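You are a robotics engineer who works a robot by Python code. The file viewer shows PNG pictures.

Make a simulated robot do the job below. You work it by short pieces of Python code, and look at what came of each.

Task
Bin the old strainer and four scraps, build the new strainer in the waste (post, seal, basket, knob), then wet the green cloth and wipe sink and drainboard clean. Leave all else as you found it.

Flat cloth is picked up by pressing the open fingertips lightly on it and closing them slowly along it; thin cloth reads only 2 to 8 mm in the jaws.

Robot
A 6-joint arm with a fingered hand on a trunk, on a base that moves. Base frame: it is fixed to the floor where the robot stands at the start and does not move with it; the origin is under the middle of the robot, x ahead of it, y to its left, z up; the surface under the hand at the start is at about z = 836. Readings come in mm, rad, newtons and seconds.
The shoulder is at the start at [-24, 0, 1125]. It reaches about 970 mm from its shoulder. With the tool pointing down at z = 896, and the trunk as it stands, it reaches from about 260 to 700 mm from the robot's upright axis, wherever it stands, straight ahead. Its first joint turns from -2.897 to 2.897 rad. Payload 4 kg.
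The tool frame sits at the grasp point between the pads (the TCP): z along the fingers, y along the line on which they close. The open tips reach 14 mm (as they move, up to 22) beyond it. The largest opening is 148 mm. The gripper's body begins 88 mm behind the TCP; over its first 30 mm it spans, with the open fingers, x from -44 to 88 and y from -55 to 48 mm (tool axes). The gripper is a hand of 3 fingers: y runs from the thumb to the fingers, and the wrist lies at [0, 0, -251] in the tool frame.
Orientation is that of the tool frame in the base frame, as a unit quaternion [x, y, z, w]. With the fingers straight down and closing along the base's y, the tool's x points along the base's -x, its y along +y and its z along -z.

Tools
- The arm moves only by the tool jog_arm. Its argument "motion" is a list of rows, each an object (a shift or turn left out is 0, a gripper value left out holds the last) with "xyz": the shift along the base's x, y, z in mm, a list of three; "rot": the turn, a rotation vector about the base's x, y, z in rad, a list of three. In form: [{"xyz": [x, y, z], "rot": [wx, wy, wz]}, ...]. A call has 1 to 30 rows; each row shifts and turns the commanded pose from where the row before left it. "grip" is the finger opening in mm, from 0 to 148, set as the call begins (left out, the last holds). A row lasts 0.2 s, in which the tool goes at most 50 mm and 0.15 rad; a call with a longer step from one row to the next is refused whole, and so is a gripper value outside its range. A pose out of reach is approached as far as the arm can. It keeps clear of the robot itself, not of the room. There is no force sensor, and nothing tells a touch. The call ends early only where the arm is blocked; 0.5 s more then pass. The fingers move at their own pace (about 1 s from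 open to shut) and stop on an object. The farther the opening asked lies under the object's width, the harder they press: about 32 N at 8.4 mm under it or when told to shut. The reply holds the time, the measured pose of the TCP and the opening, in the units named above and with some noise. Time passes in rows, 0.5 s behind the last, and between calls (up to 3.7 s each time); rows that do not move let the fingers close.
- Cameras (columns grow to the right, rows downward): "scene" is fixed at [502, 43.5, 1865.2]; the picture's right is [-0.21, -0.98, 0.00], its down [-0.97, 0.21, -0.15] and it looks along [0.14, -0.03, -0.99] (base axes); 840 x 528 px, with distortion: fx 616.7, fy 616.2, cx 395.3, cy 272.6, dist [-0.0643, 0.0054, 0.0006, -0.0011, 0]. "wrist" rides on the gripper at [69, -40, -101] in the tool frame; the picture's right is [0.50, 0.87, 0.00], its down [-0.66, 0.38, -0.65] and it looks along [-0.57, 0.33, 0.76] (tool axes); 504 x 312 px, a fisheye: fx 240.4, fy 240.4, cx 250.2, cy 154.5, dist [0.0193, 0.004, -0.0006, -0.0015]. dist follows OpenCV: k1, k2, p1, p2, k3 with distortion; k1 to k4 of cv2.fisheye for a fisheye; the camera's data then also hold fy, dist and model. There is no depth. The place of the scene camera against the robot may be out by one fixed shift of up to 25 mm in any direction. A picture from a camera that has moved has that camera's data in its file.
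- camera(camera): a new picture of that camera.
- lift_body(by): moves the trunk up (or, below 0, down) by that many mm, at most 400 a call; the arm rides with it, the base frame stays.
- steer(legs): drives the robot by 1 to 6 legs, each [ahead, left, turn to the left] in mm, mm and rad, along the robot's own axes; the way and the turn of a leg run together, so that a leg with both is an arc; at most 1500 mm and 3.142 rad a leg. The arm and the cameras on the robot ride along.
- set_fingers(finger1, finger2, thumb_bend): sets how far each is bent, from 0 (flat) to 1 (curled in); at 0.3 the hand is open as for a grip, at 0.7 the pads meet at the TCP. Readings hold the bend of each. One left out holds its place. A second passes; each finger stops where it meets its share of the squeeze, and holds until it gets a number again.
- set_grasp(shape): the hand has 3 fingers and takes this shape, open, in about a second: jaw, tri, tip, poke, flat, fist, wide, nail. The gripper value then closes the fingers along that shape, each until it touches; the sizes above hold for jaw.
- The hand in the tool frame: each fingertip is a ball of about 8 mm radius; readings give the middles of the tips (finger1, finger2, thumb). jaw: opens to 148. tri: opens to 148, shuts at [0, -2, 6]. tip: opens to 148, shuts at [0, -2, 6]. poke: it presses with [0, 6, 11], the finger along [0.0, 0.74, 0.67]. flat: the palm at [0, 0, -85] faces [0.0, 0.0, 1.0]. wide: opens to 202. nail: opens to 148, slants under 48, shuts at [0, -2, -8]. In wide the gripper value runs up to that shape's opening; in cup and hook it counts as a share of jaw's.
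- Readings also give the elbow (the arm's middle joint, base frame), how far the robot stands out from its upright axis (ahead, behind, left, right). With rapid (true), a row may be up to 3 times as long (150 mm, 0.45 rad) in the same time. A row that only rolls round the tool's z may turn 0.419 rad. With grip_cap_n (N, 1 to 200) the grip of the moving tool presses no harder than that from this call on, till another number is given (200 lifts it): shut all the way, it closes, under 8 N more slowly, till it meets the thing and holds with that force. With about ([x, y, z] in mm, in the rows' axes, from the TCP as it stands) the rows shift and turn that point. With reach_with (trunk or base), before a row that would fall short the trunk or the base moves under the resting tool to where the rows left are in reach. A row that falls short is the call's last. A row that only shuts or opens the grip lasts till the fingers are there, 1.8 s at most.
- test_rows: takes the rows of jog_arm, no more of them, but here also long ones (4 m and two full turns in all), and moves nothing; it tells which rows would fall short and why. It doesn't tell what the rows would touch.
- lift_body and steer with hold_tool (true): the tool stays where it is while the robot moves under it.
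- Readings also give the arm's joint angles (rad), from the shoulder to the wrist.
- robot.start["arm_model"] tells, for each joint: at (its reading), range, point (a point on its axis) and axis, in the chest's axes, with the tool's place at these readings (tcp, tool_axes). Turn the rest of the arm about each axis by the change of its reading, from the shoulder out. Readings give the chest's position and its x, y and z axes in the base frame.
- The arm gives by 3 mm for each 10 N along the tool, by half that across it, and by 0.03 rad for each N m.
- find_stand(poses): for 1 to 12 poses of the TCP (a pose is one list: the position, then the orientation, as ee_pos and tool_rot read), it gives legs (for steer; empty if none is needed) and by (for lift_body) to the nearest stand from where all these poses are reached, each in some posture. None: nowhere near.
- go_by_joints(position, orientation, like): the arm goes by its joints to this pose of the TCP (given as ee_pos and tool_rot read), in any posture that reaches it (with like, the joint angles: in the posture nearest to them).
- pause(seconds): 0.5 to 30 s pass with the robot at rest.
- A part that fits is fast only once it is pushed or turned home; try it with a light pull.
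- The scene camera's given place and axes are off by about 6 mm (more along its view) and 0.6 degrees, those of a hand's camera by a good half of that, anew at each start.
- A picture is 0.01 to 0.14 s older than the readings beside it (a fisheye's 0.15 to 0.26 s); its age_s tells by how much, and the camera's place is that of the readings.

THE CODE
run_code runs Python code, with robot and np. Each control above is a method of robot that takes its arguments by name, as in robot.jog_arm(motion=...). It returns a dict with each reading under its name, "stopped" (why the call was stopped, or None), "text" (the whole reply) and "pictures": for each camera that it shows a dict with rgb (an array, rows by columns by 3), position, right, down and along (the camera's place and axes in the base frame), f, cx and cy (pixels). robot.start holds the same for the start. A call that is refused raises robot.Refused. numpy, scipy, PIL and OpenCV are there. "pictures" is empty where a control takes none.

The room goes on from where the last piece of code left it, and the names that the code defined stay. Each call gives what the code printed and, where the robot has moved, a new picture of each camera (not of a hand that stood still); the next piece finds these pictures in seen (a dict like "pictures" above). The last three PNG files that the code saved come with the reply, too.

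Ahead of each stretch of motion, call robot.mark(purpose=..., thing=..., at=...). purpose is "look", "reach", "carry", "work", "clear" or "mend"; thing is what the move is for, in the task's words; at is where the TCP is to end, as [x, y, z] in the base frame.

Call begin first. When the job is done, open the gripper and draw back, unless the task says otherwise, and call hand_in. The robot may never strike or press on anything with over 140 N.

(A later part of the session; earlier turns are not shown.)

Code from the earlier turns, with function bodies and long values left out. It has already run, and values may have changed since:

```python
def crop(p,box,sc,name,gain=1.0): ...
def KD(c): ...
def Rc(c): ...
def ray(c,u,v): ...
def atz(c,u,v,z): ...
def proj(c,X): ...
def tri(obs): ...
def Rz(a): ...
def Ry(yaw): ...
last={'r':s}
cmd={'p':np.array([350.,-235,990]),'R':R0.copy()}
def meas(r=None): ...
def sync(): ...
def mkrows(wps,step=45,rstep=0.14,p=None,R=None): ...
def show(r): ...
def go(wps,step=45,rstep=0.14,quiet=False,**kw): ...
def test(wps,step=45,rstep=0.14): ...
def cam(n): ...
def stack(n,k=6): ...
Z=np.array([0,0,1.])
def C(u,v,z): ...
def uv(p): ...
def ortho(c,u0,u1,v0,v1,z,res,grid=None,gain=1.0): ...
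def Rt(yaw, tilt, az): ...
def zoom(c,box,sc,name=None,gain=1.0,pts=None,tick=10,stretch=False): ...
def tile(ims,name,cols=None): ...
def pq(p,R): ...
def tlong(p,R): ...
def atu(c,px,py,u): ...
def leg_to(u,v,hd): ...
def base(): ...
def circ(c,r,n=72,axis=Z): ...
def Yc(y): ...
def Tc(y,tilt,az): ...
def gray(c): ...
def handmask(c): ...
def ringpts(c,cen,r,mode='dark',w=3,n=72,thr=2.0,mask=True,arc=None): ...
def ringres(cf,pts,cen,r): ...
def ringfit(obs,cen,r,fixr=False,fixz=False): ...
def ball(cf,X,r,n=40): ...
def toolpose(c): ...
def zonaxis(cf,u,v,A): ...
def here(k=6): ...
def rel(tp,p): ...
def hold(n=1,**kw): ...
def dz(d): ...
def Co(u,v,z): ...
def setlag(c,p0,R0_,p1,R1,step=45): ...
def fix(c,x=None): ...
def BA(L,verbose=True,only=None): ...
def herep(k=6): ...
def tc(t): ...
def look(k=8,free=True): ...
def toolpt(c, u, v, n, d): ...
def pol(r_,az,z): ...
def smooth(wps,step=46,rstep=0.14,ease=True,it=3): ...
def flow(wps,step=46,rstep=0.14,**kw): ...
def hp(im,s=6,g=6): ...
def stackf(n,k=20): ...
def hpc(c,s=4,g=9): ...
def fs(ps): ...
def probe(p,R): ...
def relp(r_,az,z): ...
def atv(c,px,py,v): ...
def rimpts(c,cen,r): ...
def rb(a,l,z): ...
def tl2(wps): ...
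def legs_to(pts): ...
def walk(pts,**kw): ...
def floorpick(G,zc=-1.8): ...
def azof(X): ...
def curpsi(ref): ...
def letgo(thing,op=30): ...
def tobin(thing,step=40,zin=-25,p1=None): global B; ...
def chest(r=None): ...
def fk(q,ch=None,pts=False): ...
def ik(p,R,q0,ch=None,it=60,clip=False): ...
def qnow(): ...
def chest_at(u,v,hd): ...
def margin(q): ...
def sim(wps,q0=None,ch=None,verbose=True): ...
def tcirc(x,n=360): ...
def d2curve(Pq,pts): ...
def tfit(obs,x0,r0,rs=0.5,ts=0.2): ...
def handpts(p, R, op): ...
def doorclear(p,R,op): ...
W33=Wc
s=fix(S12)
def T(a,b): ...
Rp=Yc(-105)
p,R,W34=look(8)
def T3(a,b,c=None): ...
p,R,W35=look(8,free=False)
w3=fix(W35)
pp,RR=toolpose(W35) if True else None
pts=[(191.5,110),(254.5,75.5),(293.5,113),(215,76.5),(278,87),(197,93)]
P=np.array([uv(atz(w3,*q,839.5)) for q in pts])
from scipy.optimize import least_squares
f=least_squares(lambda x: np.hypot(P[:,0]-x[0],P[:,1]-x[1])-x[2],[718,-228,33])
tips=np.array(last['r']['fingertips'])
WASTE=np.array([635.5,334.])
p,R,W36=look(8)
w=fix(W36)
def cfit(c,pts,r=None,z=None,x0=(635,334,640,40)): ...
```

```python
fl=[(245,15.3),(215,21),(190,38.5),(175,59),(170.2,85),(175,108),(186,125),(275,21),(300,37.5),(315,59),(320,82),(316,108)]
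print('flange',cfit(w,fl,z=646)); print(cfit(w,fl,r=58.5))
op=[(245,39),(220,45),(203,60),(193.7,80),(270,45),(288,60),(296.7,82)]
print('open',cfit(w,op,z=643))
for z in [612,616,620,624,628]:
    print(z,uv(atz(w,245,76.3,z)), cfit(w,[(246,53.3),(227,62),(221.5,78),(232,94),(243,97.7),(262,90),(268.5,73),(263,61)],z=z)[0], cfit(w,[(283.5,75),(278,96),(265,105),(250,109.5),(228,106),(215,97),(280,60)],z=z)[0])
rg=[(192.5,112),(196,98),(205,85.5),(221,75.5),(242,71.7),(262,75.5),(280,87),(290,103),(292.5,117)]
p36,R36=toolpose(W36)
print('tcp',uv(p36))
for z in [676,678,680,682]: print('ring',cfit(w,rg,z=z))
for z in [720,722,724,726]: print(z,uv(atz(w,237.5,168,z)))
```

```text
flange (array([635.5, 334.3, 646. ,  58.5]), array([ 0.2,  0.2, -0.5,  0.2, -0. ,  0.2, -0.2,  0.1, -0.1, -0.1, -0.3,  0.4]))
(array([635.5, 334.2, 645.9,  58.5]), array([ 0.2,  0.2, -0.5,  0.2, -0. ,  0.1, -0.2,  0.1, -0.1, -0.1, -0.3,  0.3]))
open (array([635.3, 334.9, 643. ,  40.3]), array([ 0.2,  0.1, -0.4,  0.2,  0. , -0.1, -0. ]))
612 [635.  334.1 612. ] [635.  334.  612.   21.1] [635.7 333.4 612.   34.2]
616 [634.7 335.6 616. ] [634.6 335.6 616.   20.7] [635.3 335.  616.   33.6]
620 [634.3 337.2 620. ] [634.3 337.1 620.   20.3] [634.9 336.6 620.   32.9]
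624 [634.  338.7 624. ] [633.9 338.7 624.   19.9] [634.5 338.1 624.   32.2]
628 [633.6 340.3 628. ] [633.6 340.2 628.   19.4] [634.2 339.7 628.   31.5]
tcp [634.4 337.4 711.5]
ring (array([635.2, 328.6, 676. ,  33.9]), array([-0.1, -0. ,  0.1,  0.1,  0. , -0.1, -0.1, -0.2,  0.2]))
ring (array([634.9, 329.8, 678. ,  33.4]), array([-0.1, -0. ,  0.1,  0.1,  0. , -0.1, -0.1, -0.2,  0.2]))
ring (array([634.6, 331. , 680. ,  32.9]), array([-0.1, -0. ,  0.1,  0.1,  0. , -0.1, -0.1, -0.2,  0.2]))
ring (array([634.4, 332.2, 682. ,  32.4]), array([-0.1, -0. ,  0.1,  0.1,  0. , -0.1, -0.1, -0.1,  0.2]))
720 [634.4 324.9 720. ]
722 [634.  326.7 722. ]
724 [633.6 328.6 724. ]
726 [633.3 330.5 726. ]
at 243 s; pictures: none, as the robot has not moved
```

```python
WASTE=np.array([635.5,334.3])
tg=C(635.3,341.3,656)
robot.mark(purpose='carry',thing='post',at=[float(x) for x in C(635.3,341.3,650)])
go([(tc(C(635.3,341.3,690)),Rp,22),(tc(tg),Rp,12)])
p,R,W37=look(8,free=False)
print(uv(p), last['r']['opening'], last['r']['fingertips'])
zoom(W37,(140,30,350,200),5,'a.png',tick=10,gain=2.4)
```

```text
t 244.7 pos [697.1 188.2 655.9] err [-0.9  0.2 -0.6] rerr [ 0.2 -0.  -0.2] open 3.8 stopped None 
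   q [0.916, 1.264, 0.0, 0.796, 0.182, 0.976, 0.796] base [74.0, -27.1, 1.313] trunk [-187.0, 130.0] elbow [407.9, 85.8, 1069.8]
at [635.8 341.6 655.3] off [1.7 0.2 0.5]
[635.8 341.6 655.3] 3.8 [[2.3, 2.0, 4.4], [-11.9, 6.5, 4.6], [0.4, -6.5, 5.0]]
at 245 s; pictures: scene, wrist, a.png
```

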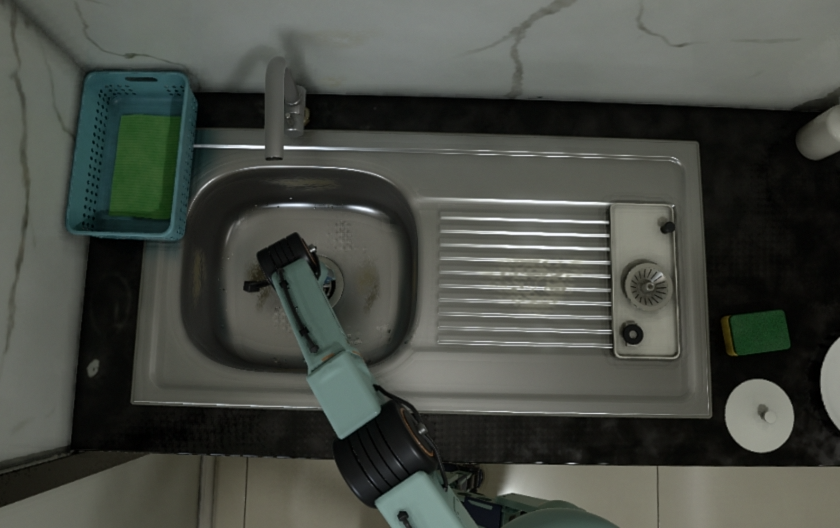

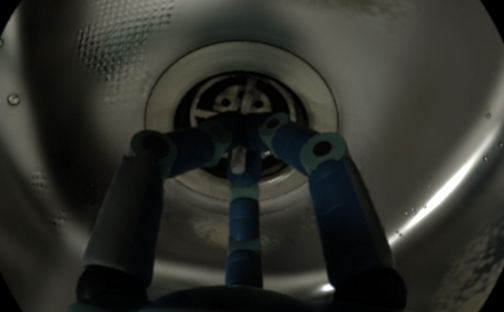

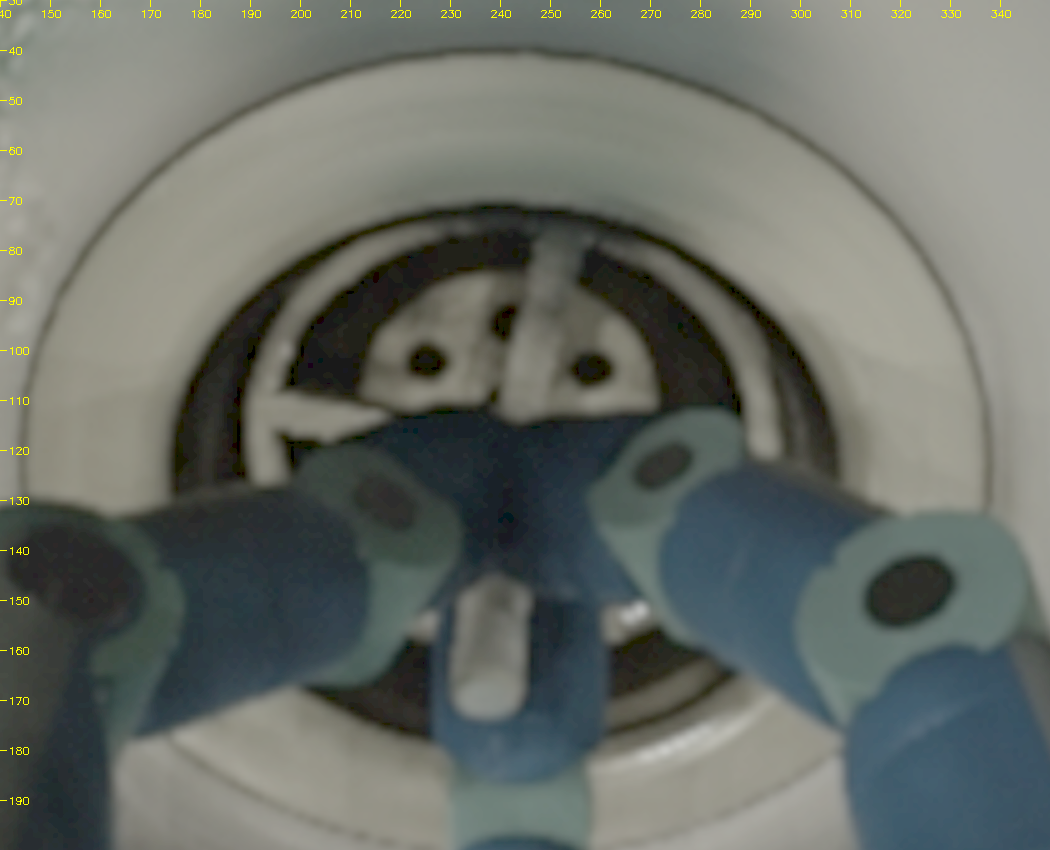

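```python
go([(tc(C(634.3,341.3,646)),Rp,4)])
p,R,W38=look(8,free=False)
print(uv(p), last['r']['opening'], last['r']['fingertips'])
zoom(W38,(140,30,350,200),5,'a.png',tick=10,gain=2.4)
```

```text
t 246.0 pos [696.6 188.4 646.9] err [-0.4  0.2  0.4] rerr [ 0.1  0.2 -0.2] open 3.8 stopped None 
   q [0.913, 1.283, 0.0, 0.785, 0.182, 0.967, 0.798] base [74.0, -27.1, 1.313] trunk [-187.0, 130.0] elbow [407.0, 88.1, 1064.1]
at [635.  341.4 645.9] off [1.7 0.2 0.5]
[635.  341.4 645.9] 3.8 [[2.3, 2.0, 4.4], [-11.9, 6.5, 4.6], [0.4, -6.5, 5.0]]
at 247 s; pictures: scene, wrist, a.png
```

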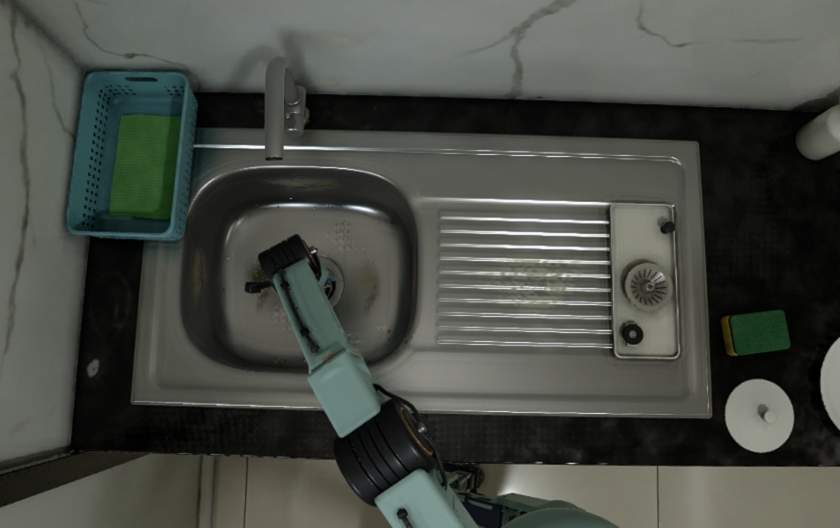

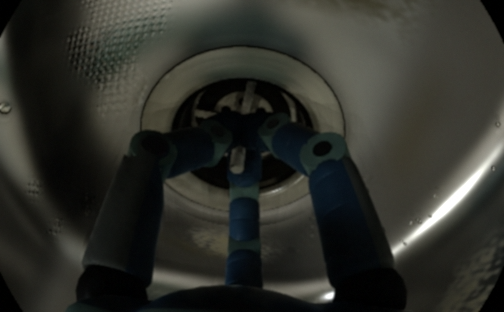

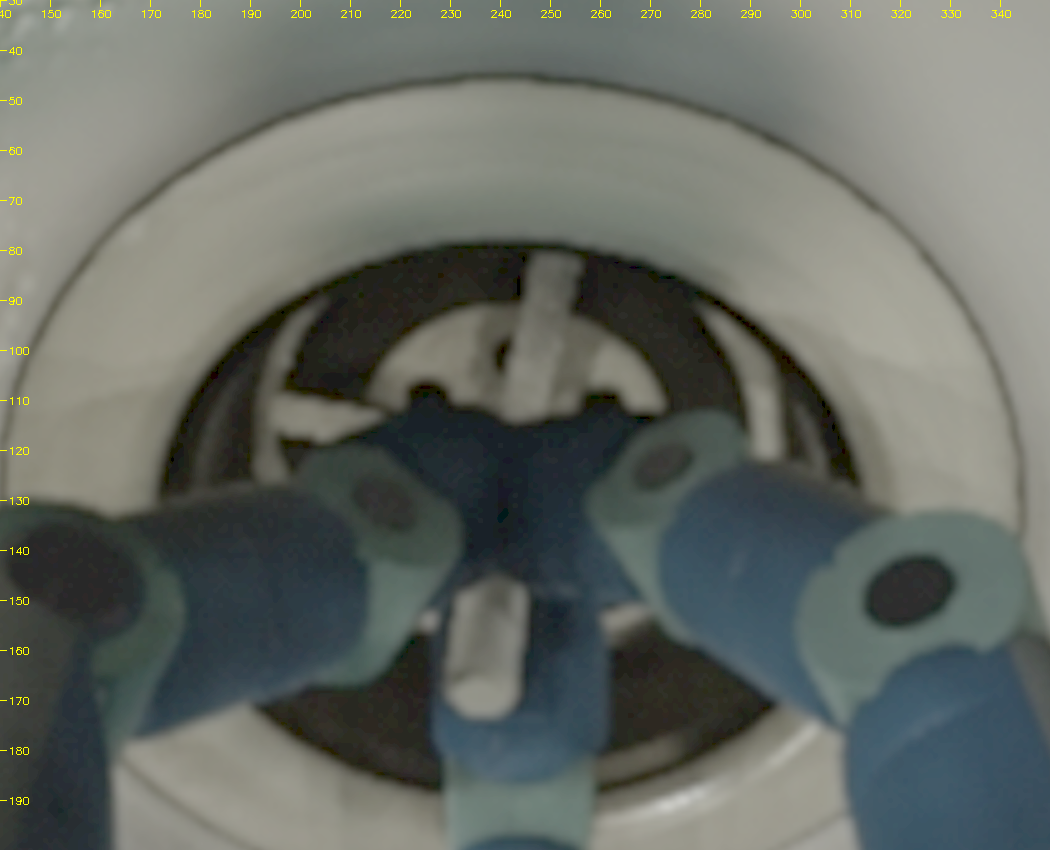

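```python
wa,wb,wc=fix(W36),fix(W37),fix(W38)
for a,b,c in [((232.5,69),(225,102),(225.3,110)),((258.7,70.3),(258,103.6),(260,112))]:
    p,res=tri([(wa,*a),(wb,*b),(wc,*c)]); print(uv(p),np.round(res,1))
# disc radius consistency
for z in [604,608,612,616]:
    print(z,cfit(wa,[(246,53.3),(227,62),(221.5,78),(232,94),(243,97.7),(262,90),(268.5,73),(263,61)],z=z)[0], cfit(wc,[(214,109),(219,100),(228,93),(240,90),(259,95),(268,103),(273,112)],z=z)[0])
tile([zoom(x,(170,70,320,190),6,None,tick=10,gain=2.8) for x in (W37,W38)],'a.png',cols=1)
```

```text
[622.9 338.7 613.3] [[ 0.3 -0. ]
 [-0.1  0.6]
 [-0.4 -0.6]]
[644.7 343.9 615.1] [[-0.  -0.1]
 [ 0.2  0.8]
 [-0.2 -0.7]]
604 [635.7 330.9 604.   22. ] [636.7 329.9 604.   21.1]
608 [635.4 332.5 608.   21.5] [636.2 332.3 608.   20.5]
612 [635.  334.  612.   21.1] [635.7 334.8 612.   20. ]
616 [634.6 335.6 616.   20.7] [635.1 337.2 616.   19.4]
at 247 s; pictures: a.png
```

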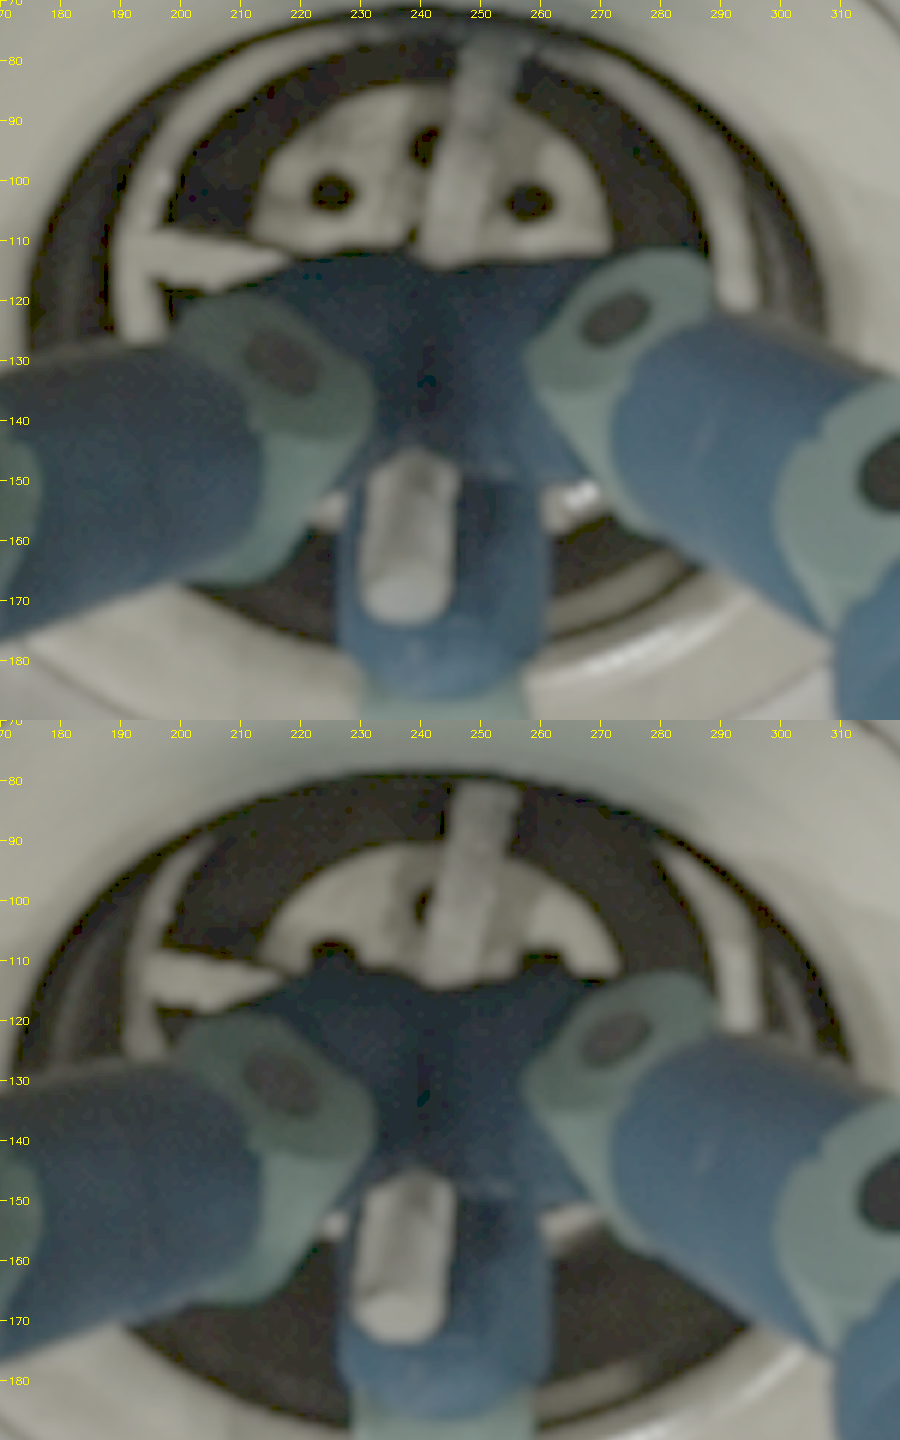

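```python
robot.mark(purpose='work',thing='post',at=[float(x) for x in C(635,341.3,643)])
go([(tc(C(634.6,341.3,642)),Rp,4)])
p,R,W39=look(8,free=False)
print(uv(p), last['r']['opening'], last['r']['fingertips'])
tile([zoom(x,(170,70,320,190),6,None,tick=10,gain=2.8) for x in (W38,W39)],'a.png',cols=1)
```

```text
t 247.4 pos [697.4 187.5 643. ] err [ 0.1 -0.7  0.5] rerr [ 0.2 -0.  -0.2] open 4.2 stopped None 
   q [0.913, 1.292, 0.0, 0.778, 0.182, 0.965, 0.798] base [74.0, -27.1, 1.313] trunk [-187.0, 130.0] elbow [407.1, 92.0, 1063.0]
at [635.4 342.  642.8] off [1.7 0.2 0.5]
[635.4 342.  642.8] 4.5 [[1.8, 1.4, 3.8], [-12.4, 6.5, 3.5], [-0.2, -4.4, 3.7]]
at 248 s; pictures: scene, wrist, a.png
```

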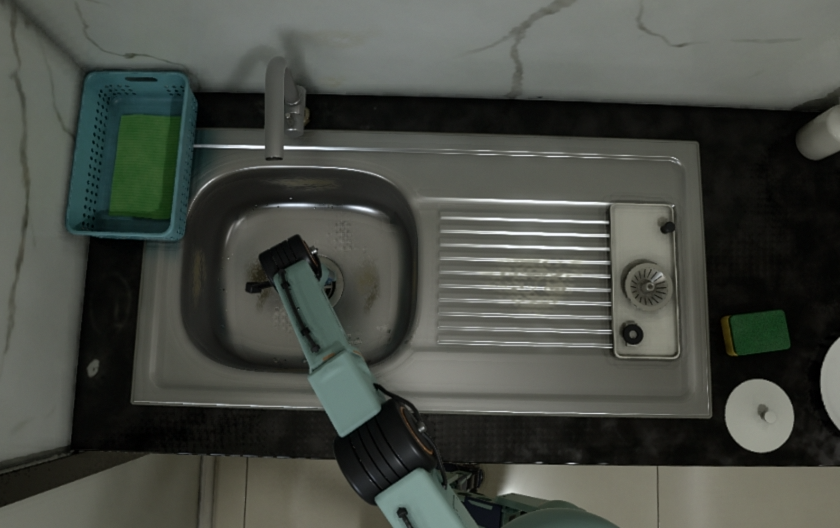

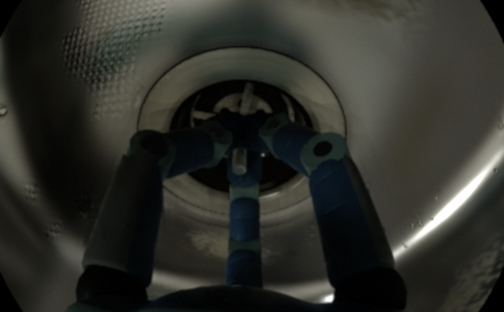

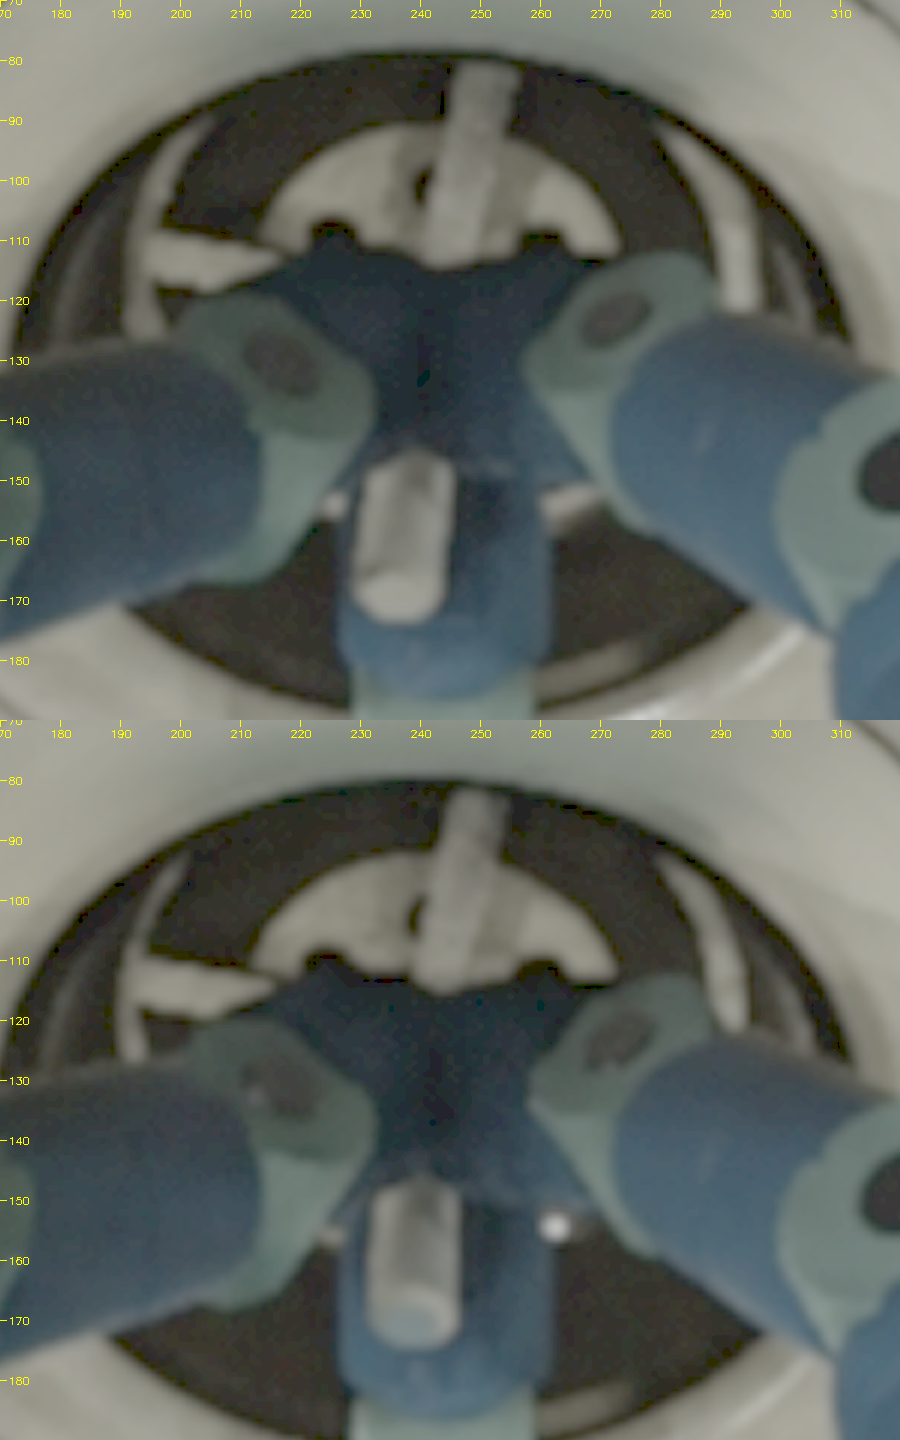

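```python
tile([zoom(W33,(265,8,330,62),9,None,tick=5,stretch=True),zoom(W34,(25,15,90,69),9,None,tick=5,stretch=True),zoom(W35,(0,38,65,92),9,None,tick=5,stretch=True),zoom(stack('scene',8),(612,316,655,352),13.6,None,tick=5,stretch=True)],'a.png',cols=2)
```

```text
at 248 s; pictures: a.png
```

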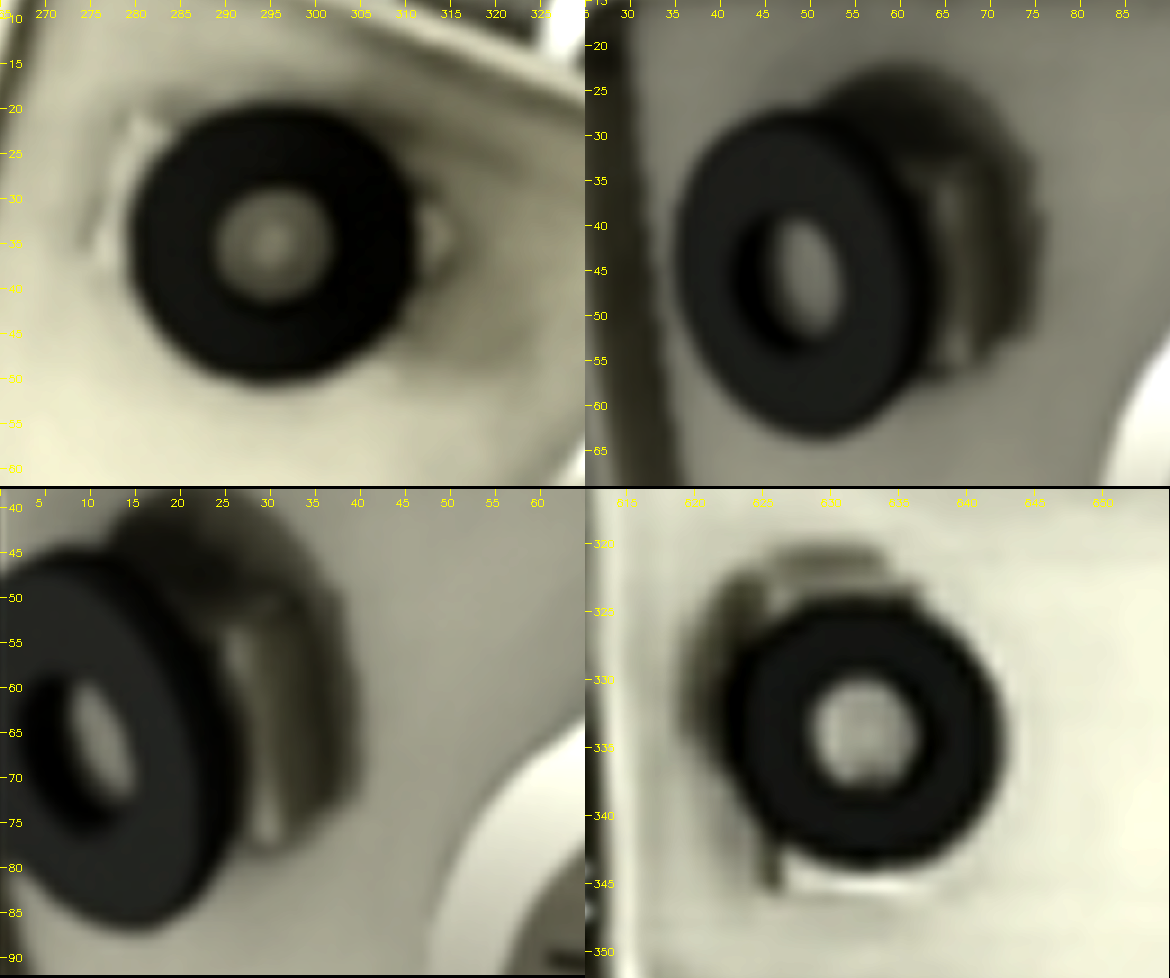

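```python
robot.mark(purpose='clear',thing='post',at=[float(x) for x in C(635,341,700)])
go([(tc(C(634.6,341.3,645)),Rp,3)],quiet=True,grip=28,grip_cap_n=200)
SEAL=np.array([542.,-216.])
Rs=Yc(-140)
robot.mark(purpose='reach',thing='seal',at=[float(x) for x in C(SEAL[0],SEAL[1],856)])
flow([(C(635,341,690),Rp,24),(C(632,325,850),Rp),(C(610,200,915),Yc(-115)),(C(548,-190,915),Rs),(C(SEAL[0],SEAL[1],886),Rs,25)],grip=46)
p,R,W40=look(8)
S13=stack('scene',8)
print(uv(p), last['r']['opening'], last['r']['fingertips'])
zoom(W40,(170,50,320,190),7,'a.png',tick=5,gain=1.2)
zoom(S13,(280,250,350,320),10,'b.png',tick=5,gain=1.6)
```

```text
t 252.8 pos [ 477.8 -332.4  887.7] err [-0.8  1.2  1.7] rerr [ 0.  -0.1  0.1] open 45.5 stopped None 
   q [1.92, 0.565, 0.0, 1.813, 0.236, 0.84, 0.326] base [74.0, -27.0, 1.313] trunk [-187.0, 130.0] elbow [268.4, -145.0, 1342.8]
at [ 540.7 -214.7  886.4] off [ 1.  -1.5 -0.4]
[ 540.7 -214.7  886.4] 45.5 [[26.4, 15.6, 6.1], [-27.1, 15.8, 6.6], [0.0, -31.5, 5.9]]
at 253 s; pictures: scene, wrist, a.png, b.png
```

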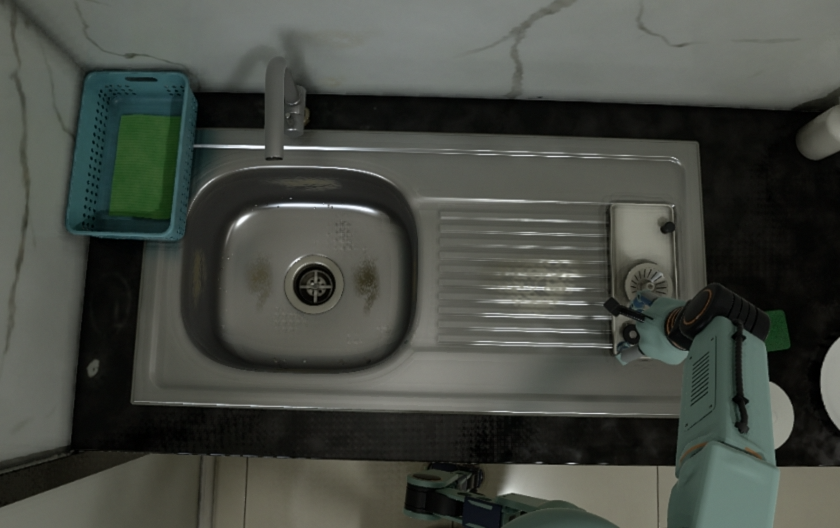

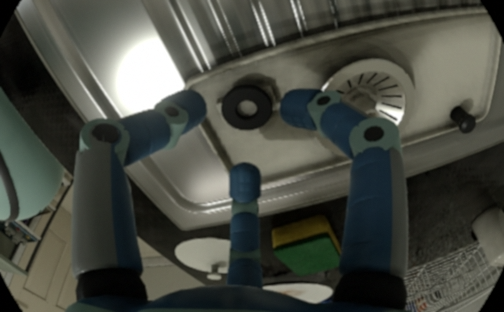

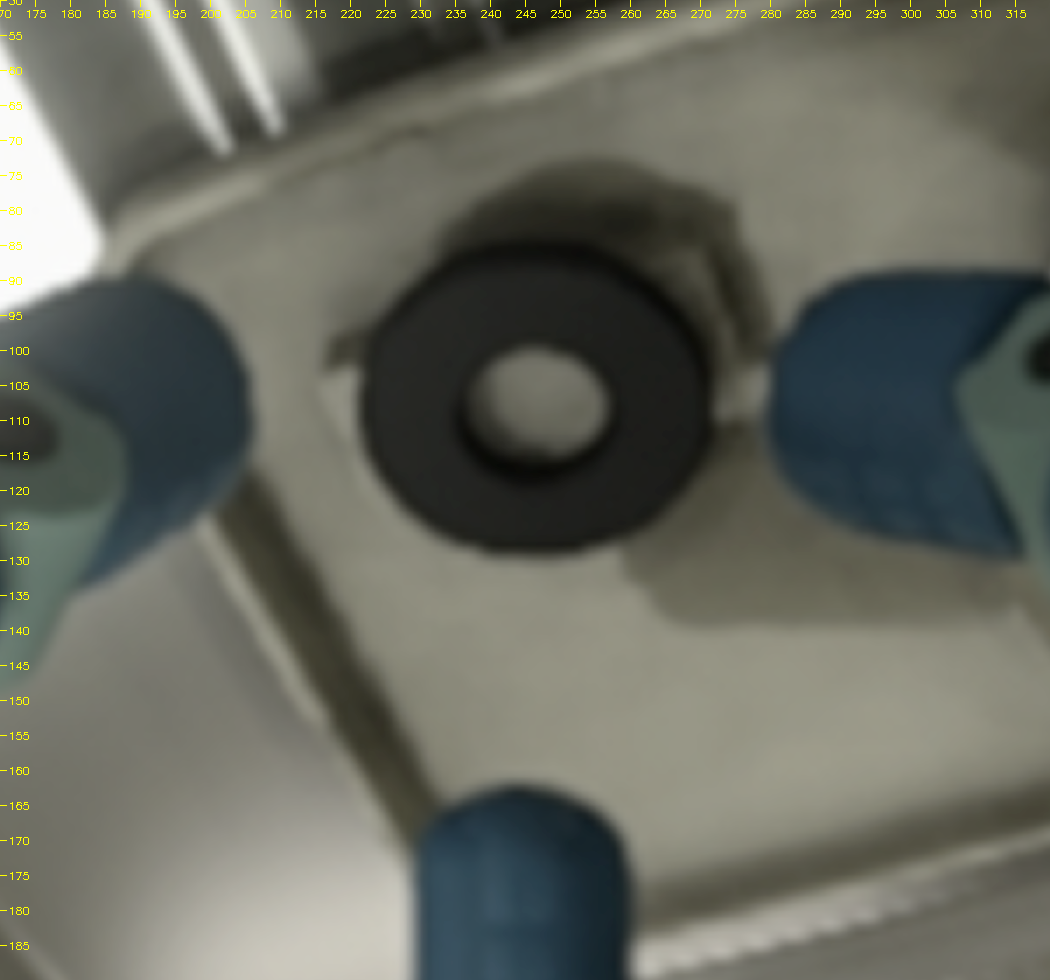

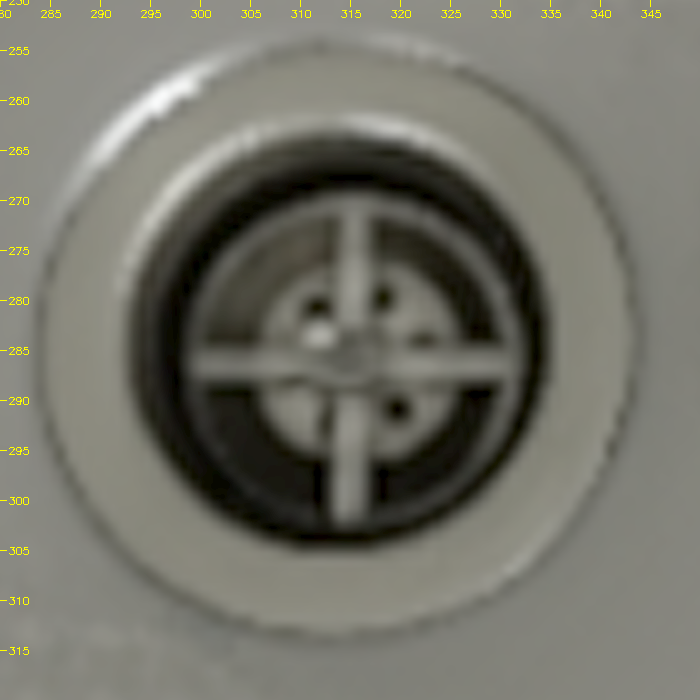

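```python
w=fix(W40); w1=fix(W33); w2=fix(W34); w3=fix(W35)
p,res=tri([(w,246.5,109.2),(w1,295.5,35.3),(w2,47.6,46.3),(s,632.5,334)]); print('seal top centre',uv(p),np.round(res,1))
out=[(221.3,108),(225,120),(235,127),(247,129.3),(260,126),(269,117),(271.7,107)]
for z in [848,850,852]: print(cfit(w,out,z=z,x0=(542,-216,850,17))[0], cfit(w,[(246,99.2),(235.2,109),(246,119.2),(257.3,109),(238,102),(254.5,116)],z=z,x0=(542,-216,850,7))[0])
# lower edge of the seal near the camera, and the hole's far lower edge
for z in [843,844,845,846,847]: print(z,uv(atz(w,247,84.3,z)),uv(atz(w,246.5,115.3,z)))
# block corners
print(uv(tri([(w,215.5,104),(w1,279,21),(s,626.5,345.5)])[0]))
print(uv(tri([(w,277.5,108),(w1,311.5,40),(w3,29.5,77.5),(s,637,323)])[0]),uv(tri([(w,269,86),(w3,26.5,53),(w2,65.5,33),(s,626,322.7)])[0]))
# tray rim
for z in [842,845,848]: print(z,uv(atz(w,245,62.5,z)),uv(atz(s,613.5,334,z)),uv(atz(w1,310,7.5,z)))
zoom(W40,(205,70,290,135),12,'a.png',tick=5,stretch=True)
```

```text
seal top centre [ 542.  -216.3  850.6] [[ 0.3 -0.4]
 [ 0.   1.1]
 [-0.1 -2.1]
 [ 0.6  0.2]]
[ 541.2 -217.4  848.    16.9] [ 540.9 -217.9  848.     7.6]
[ 541.6 -216.3  850.    16.7] [ 541.3 -216.9  850.     7.5]
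[ 542.  -215.3  852.    16.4] [ 541.7 -215.8  852.     7.4]
843 [ 546.9 -202.9  843. ] [ 538.5 -225.2  843. ]
844 [ 547.1 -202.5  844. ] [ 538.7 -224.6  844. ]
845 [ 547.2 -202.1  845. ] [ 538.9 -224.1  845. ]
846 [ 547.4 -201.7  846. ] [ 539.1 -223.5  846. ]
847 [ 547.6 -201.3  847. ] [ 539.3 -222.9  847. ]
[ 522.7 -207.2  845.9]
[ 561.  -221.3  849.8] [ 560.6 -207.   846.7]
842 [ 550.8 -188.6  842. ] [ 542.  -186.9  842. ] [ 547.5 -183.5  842. ]
845 [ 551.2 -187.7  845. ] [ 541.9 -185.8  845. ] [ 546.7 -183.4  845. ]
848 [ 551.5 -186.8  848. ] [ 541.7 -184.8  848. ] [ 545.9 -183.4  848. ]
at 253 s; pictures: a.png
```

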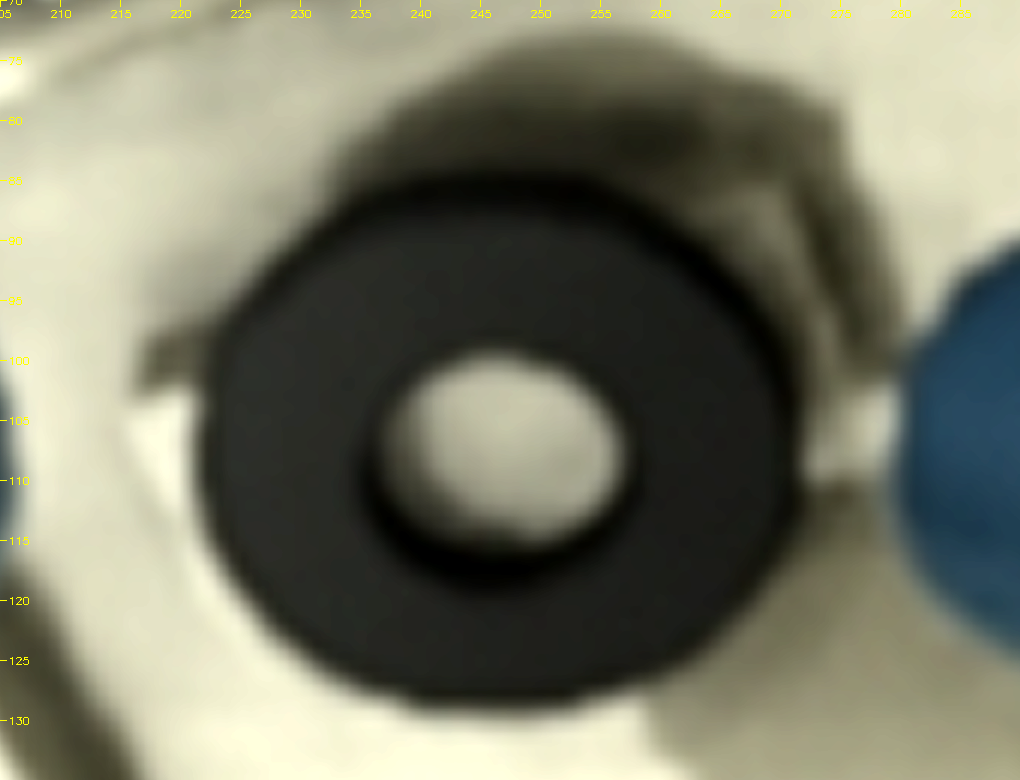

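```python
SEAL=np.array([541.8,-216.2]); Rs=Yc(-135)
robot.mark(purpose='reach',thing='seal',at=[float(x) for x in C(SEAL[0]+4.5,SEAL[1]-1,854)])
go([(tc(C(SEAL[0]+2,SEAL[1]-1,866)),Rs,20),(tc(C(SEAL[0]+2,SEAL[1]-1,854)),Rs,7)],grip=42)
p,R,W41=look(6,free=False)
print(uv(p), last['r']['opening'], last['r']['fingertips'])
zoom(W41,(170,70,320,200),7,'a.png',tick=5,gain=1.4)
```

```text
t 254.4 pos [ 480.2 -335.8  854.9] err [-0.9  1.   1.3] rerr [ 0.   0.  -0.2] open 41.5 stopped None 
   q [1.913, 0.628, 0.0, 1.817, 0.251, 0.775, 0.23] base [74.0, -27.1, 1.313] trunk [-187.0, 130.0] elbow [285.0, -154.5, 1326.8]
at [ 543.5 -217.8  853.9] off [ 1.  -1.5 -0.4]
[ 543.5 -217.8  853.9] 41.8 [[25.2, 13.8, 6.8], [-25.2, 15.2, 6.0], [-0.2, -29.2, 6.3]]
at 255 s; pictures: scene, wrist, a.png
```

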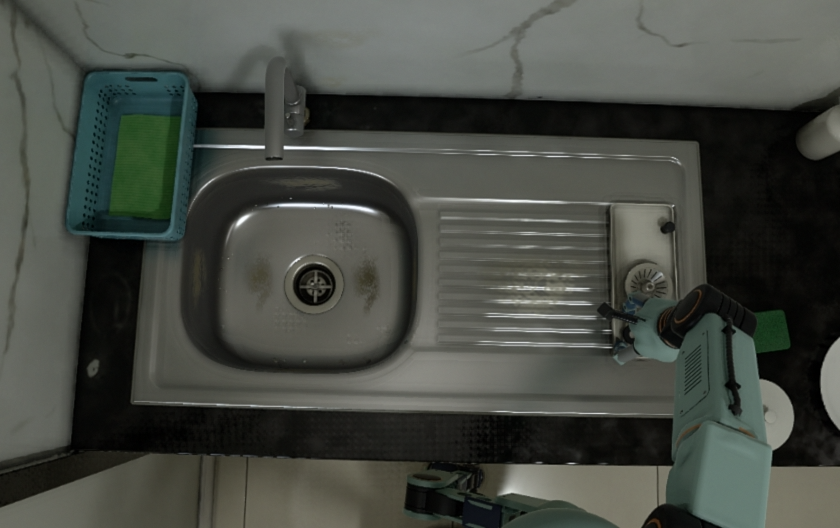

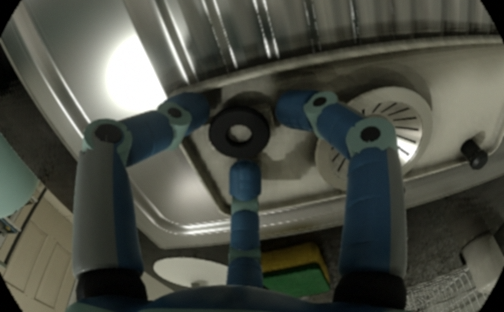

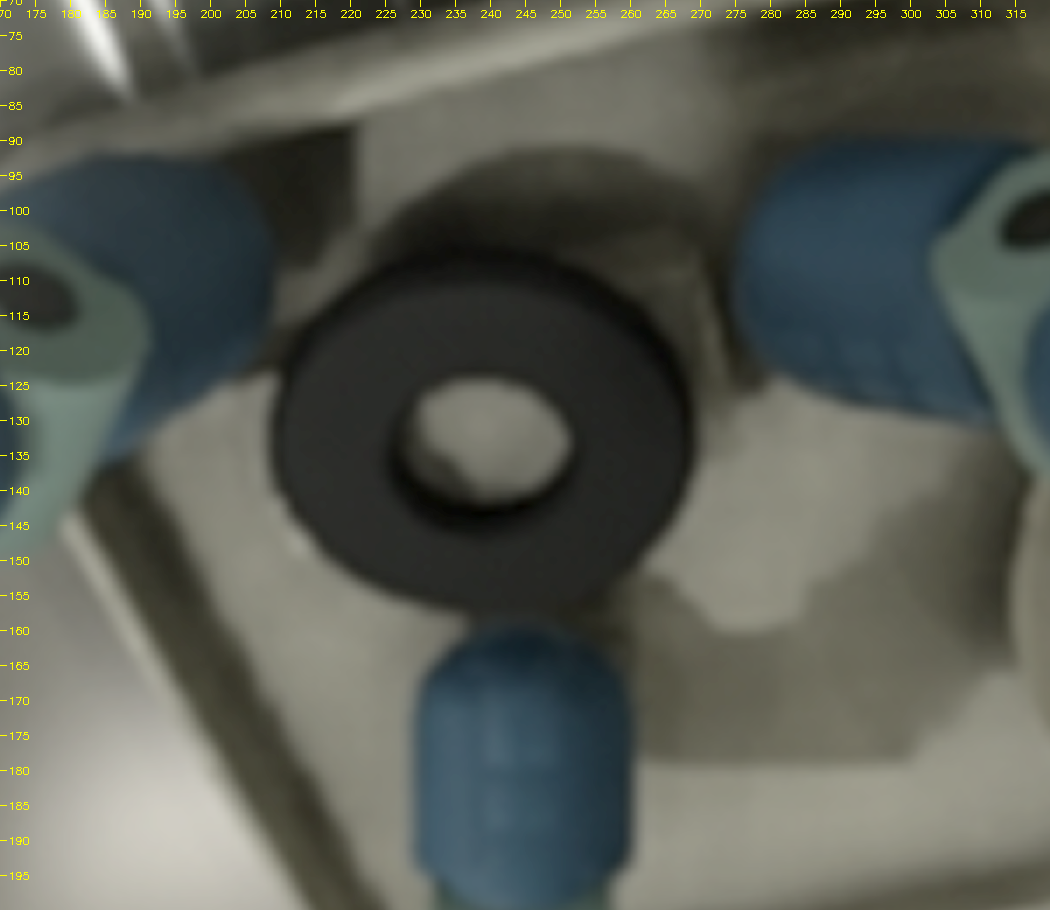

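```python
w=fix(W41)
print(uv(tri([(w,238.6,135.2),(fix(W40),246.5,109.2),(w1,295.5,35.3),(s,632.5,334)])[0]), uv(atz(w,238.6,135.2,850.5)))
robot.mark(purpose='reach',thing='seal',at=[float(x) for x in C(SEAL[0]+4.7,SEAL[1]-0.3,854)])
go([(tc(C(SEAL[0]+5,SEAL[1]-0.3,854)),Rs,3)],grip=20,grip_cap_n=8,quiet=True)
hold(3)
p,R,W42=look(6,free=False)
print(uv(p), last['r']['opening'], last['r']['fingertips'])
zoom(W42,(170,70,320,200),7,'a.png',tick=5,gain=1.4)
```

```text
[ 541.8 -215.1  852. ] [ 541.3 -216.1  850.5]
at [ 546.9 -218.3  853.8] off [ 1.  -1.5 -0.4]
[ 546.9 -218.3  853.8] 34.1 [[19.1, 11.2, 4.4], [-18.4, 10.2, 4.3], [-0.6, -23.4, 5.3]]
at 257 s; pictures: scene, wrist, a.png
```

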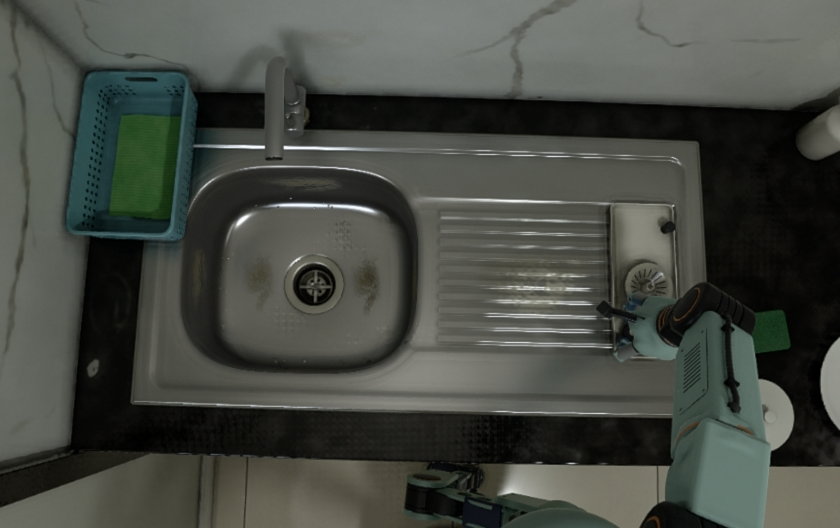

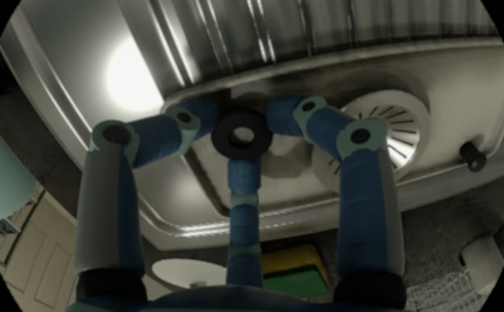

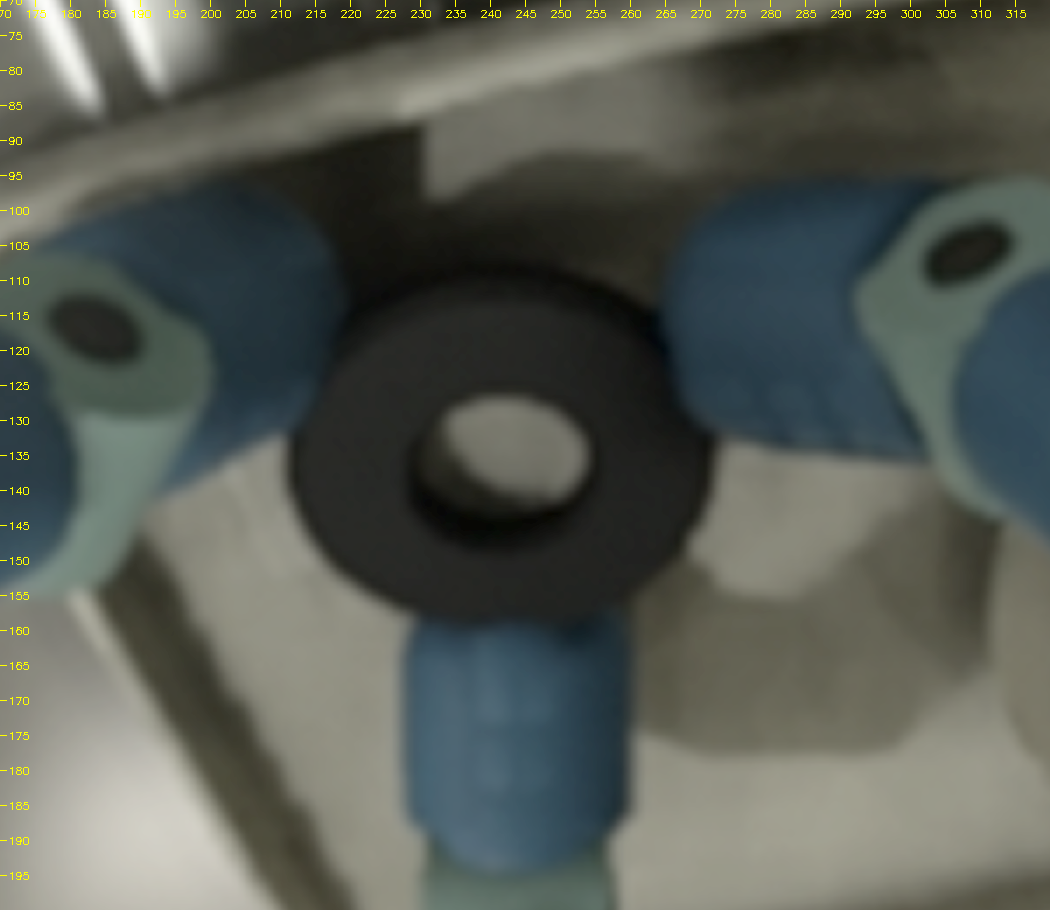

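```python
robot.mark(purpose='carry',thing='seal',at=[float(x) for x in C(WASTE[0],WASTE[1],652)])
go([(cmd['p']+Z*14,Rs,7)],quiet=True)
print(last['r']['opening'])
if last['r']['opening']>28:
    flow([(C(548,-212,895),Rs,25),(C(560,-150,905),Rs),(C(620,215,900),Rs),(C(635,325,840),Rs),(C(637,334.5,688),Rs)],step=42)
p,R,W43=look(8)
print(uv(p), last['r']['opening'], last['r']['fingertips'])
zoom(W43,(160,30,330,200),6,'a.png',tick=5,gain=2.4)
```

```text
33.7
t 262.0 pos [695.3 179.7 689.7] err [-1.1 -1.1  1.7] rerr [ 0.   0.  -0.2] open 33.8 stopped None 
   q [0.93, 1.178, 0.0, 0.885, 0.178, 0.974, 1.307] base [74.0, -27.1, 1.313] trunk [-187.0, 130.0] elbow [404.1, 89.0, 1103.4]
at [635.2 334.  688.2] off [ 1.9  0.1 -0.2]
[635.2 334.  688.2] 33.8 [[19.0, 10.1, 3.7], [-18.4, 10.2, 4.3], [-0.6, -23.4, 5.3]]
at 262 s; pictures: scene, wrist, a.png
```

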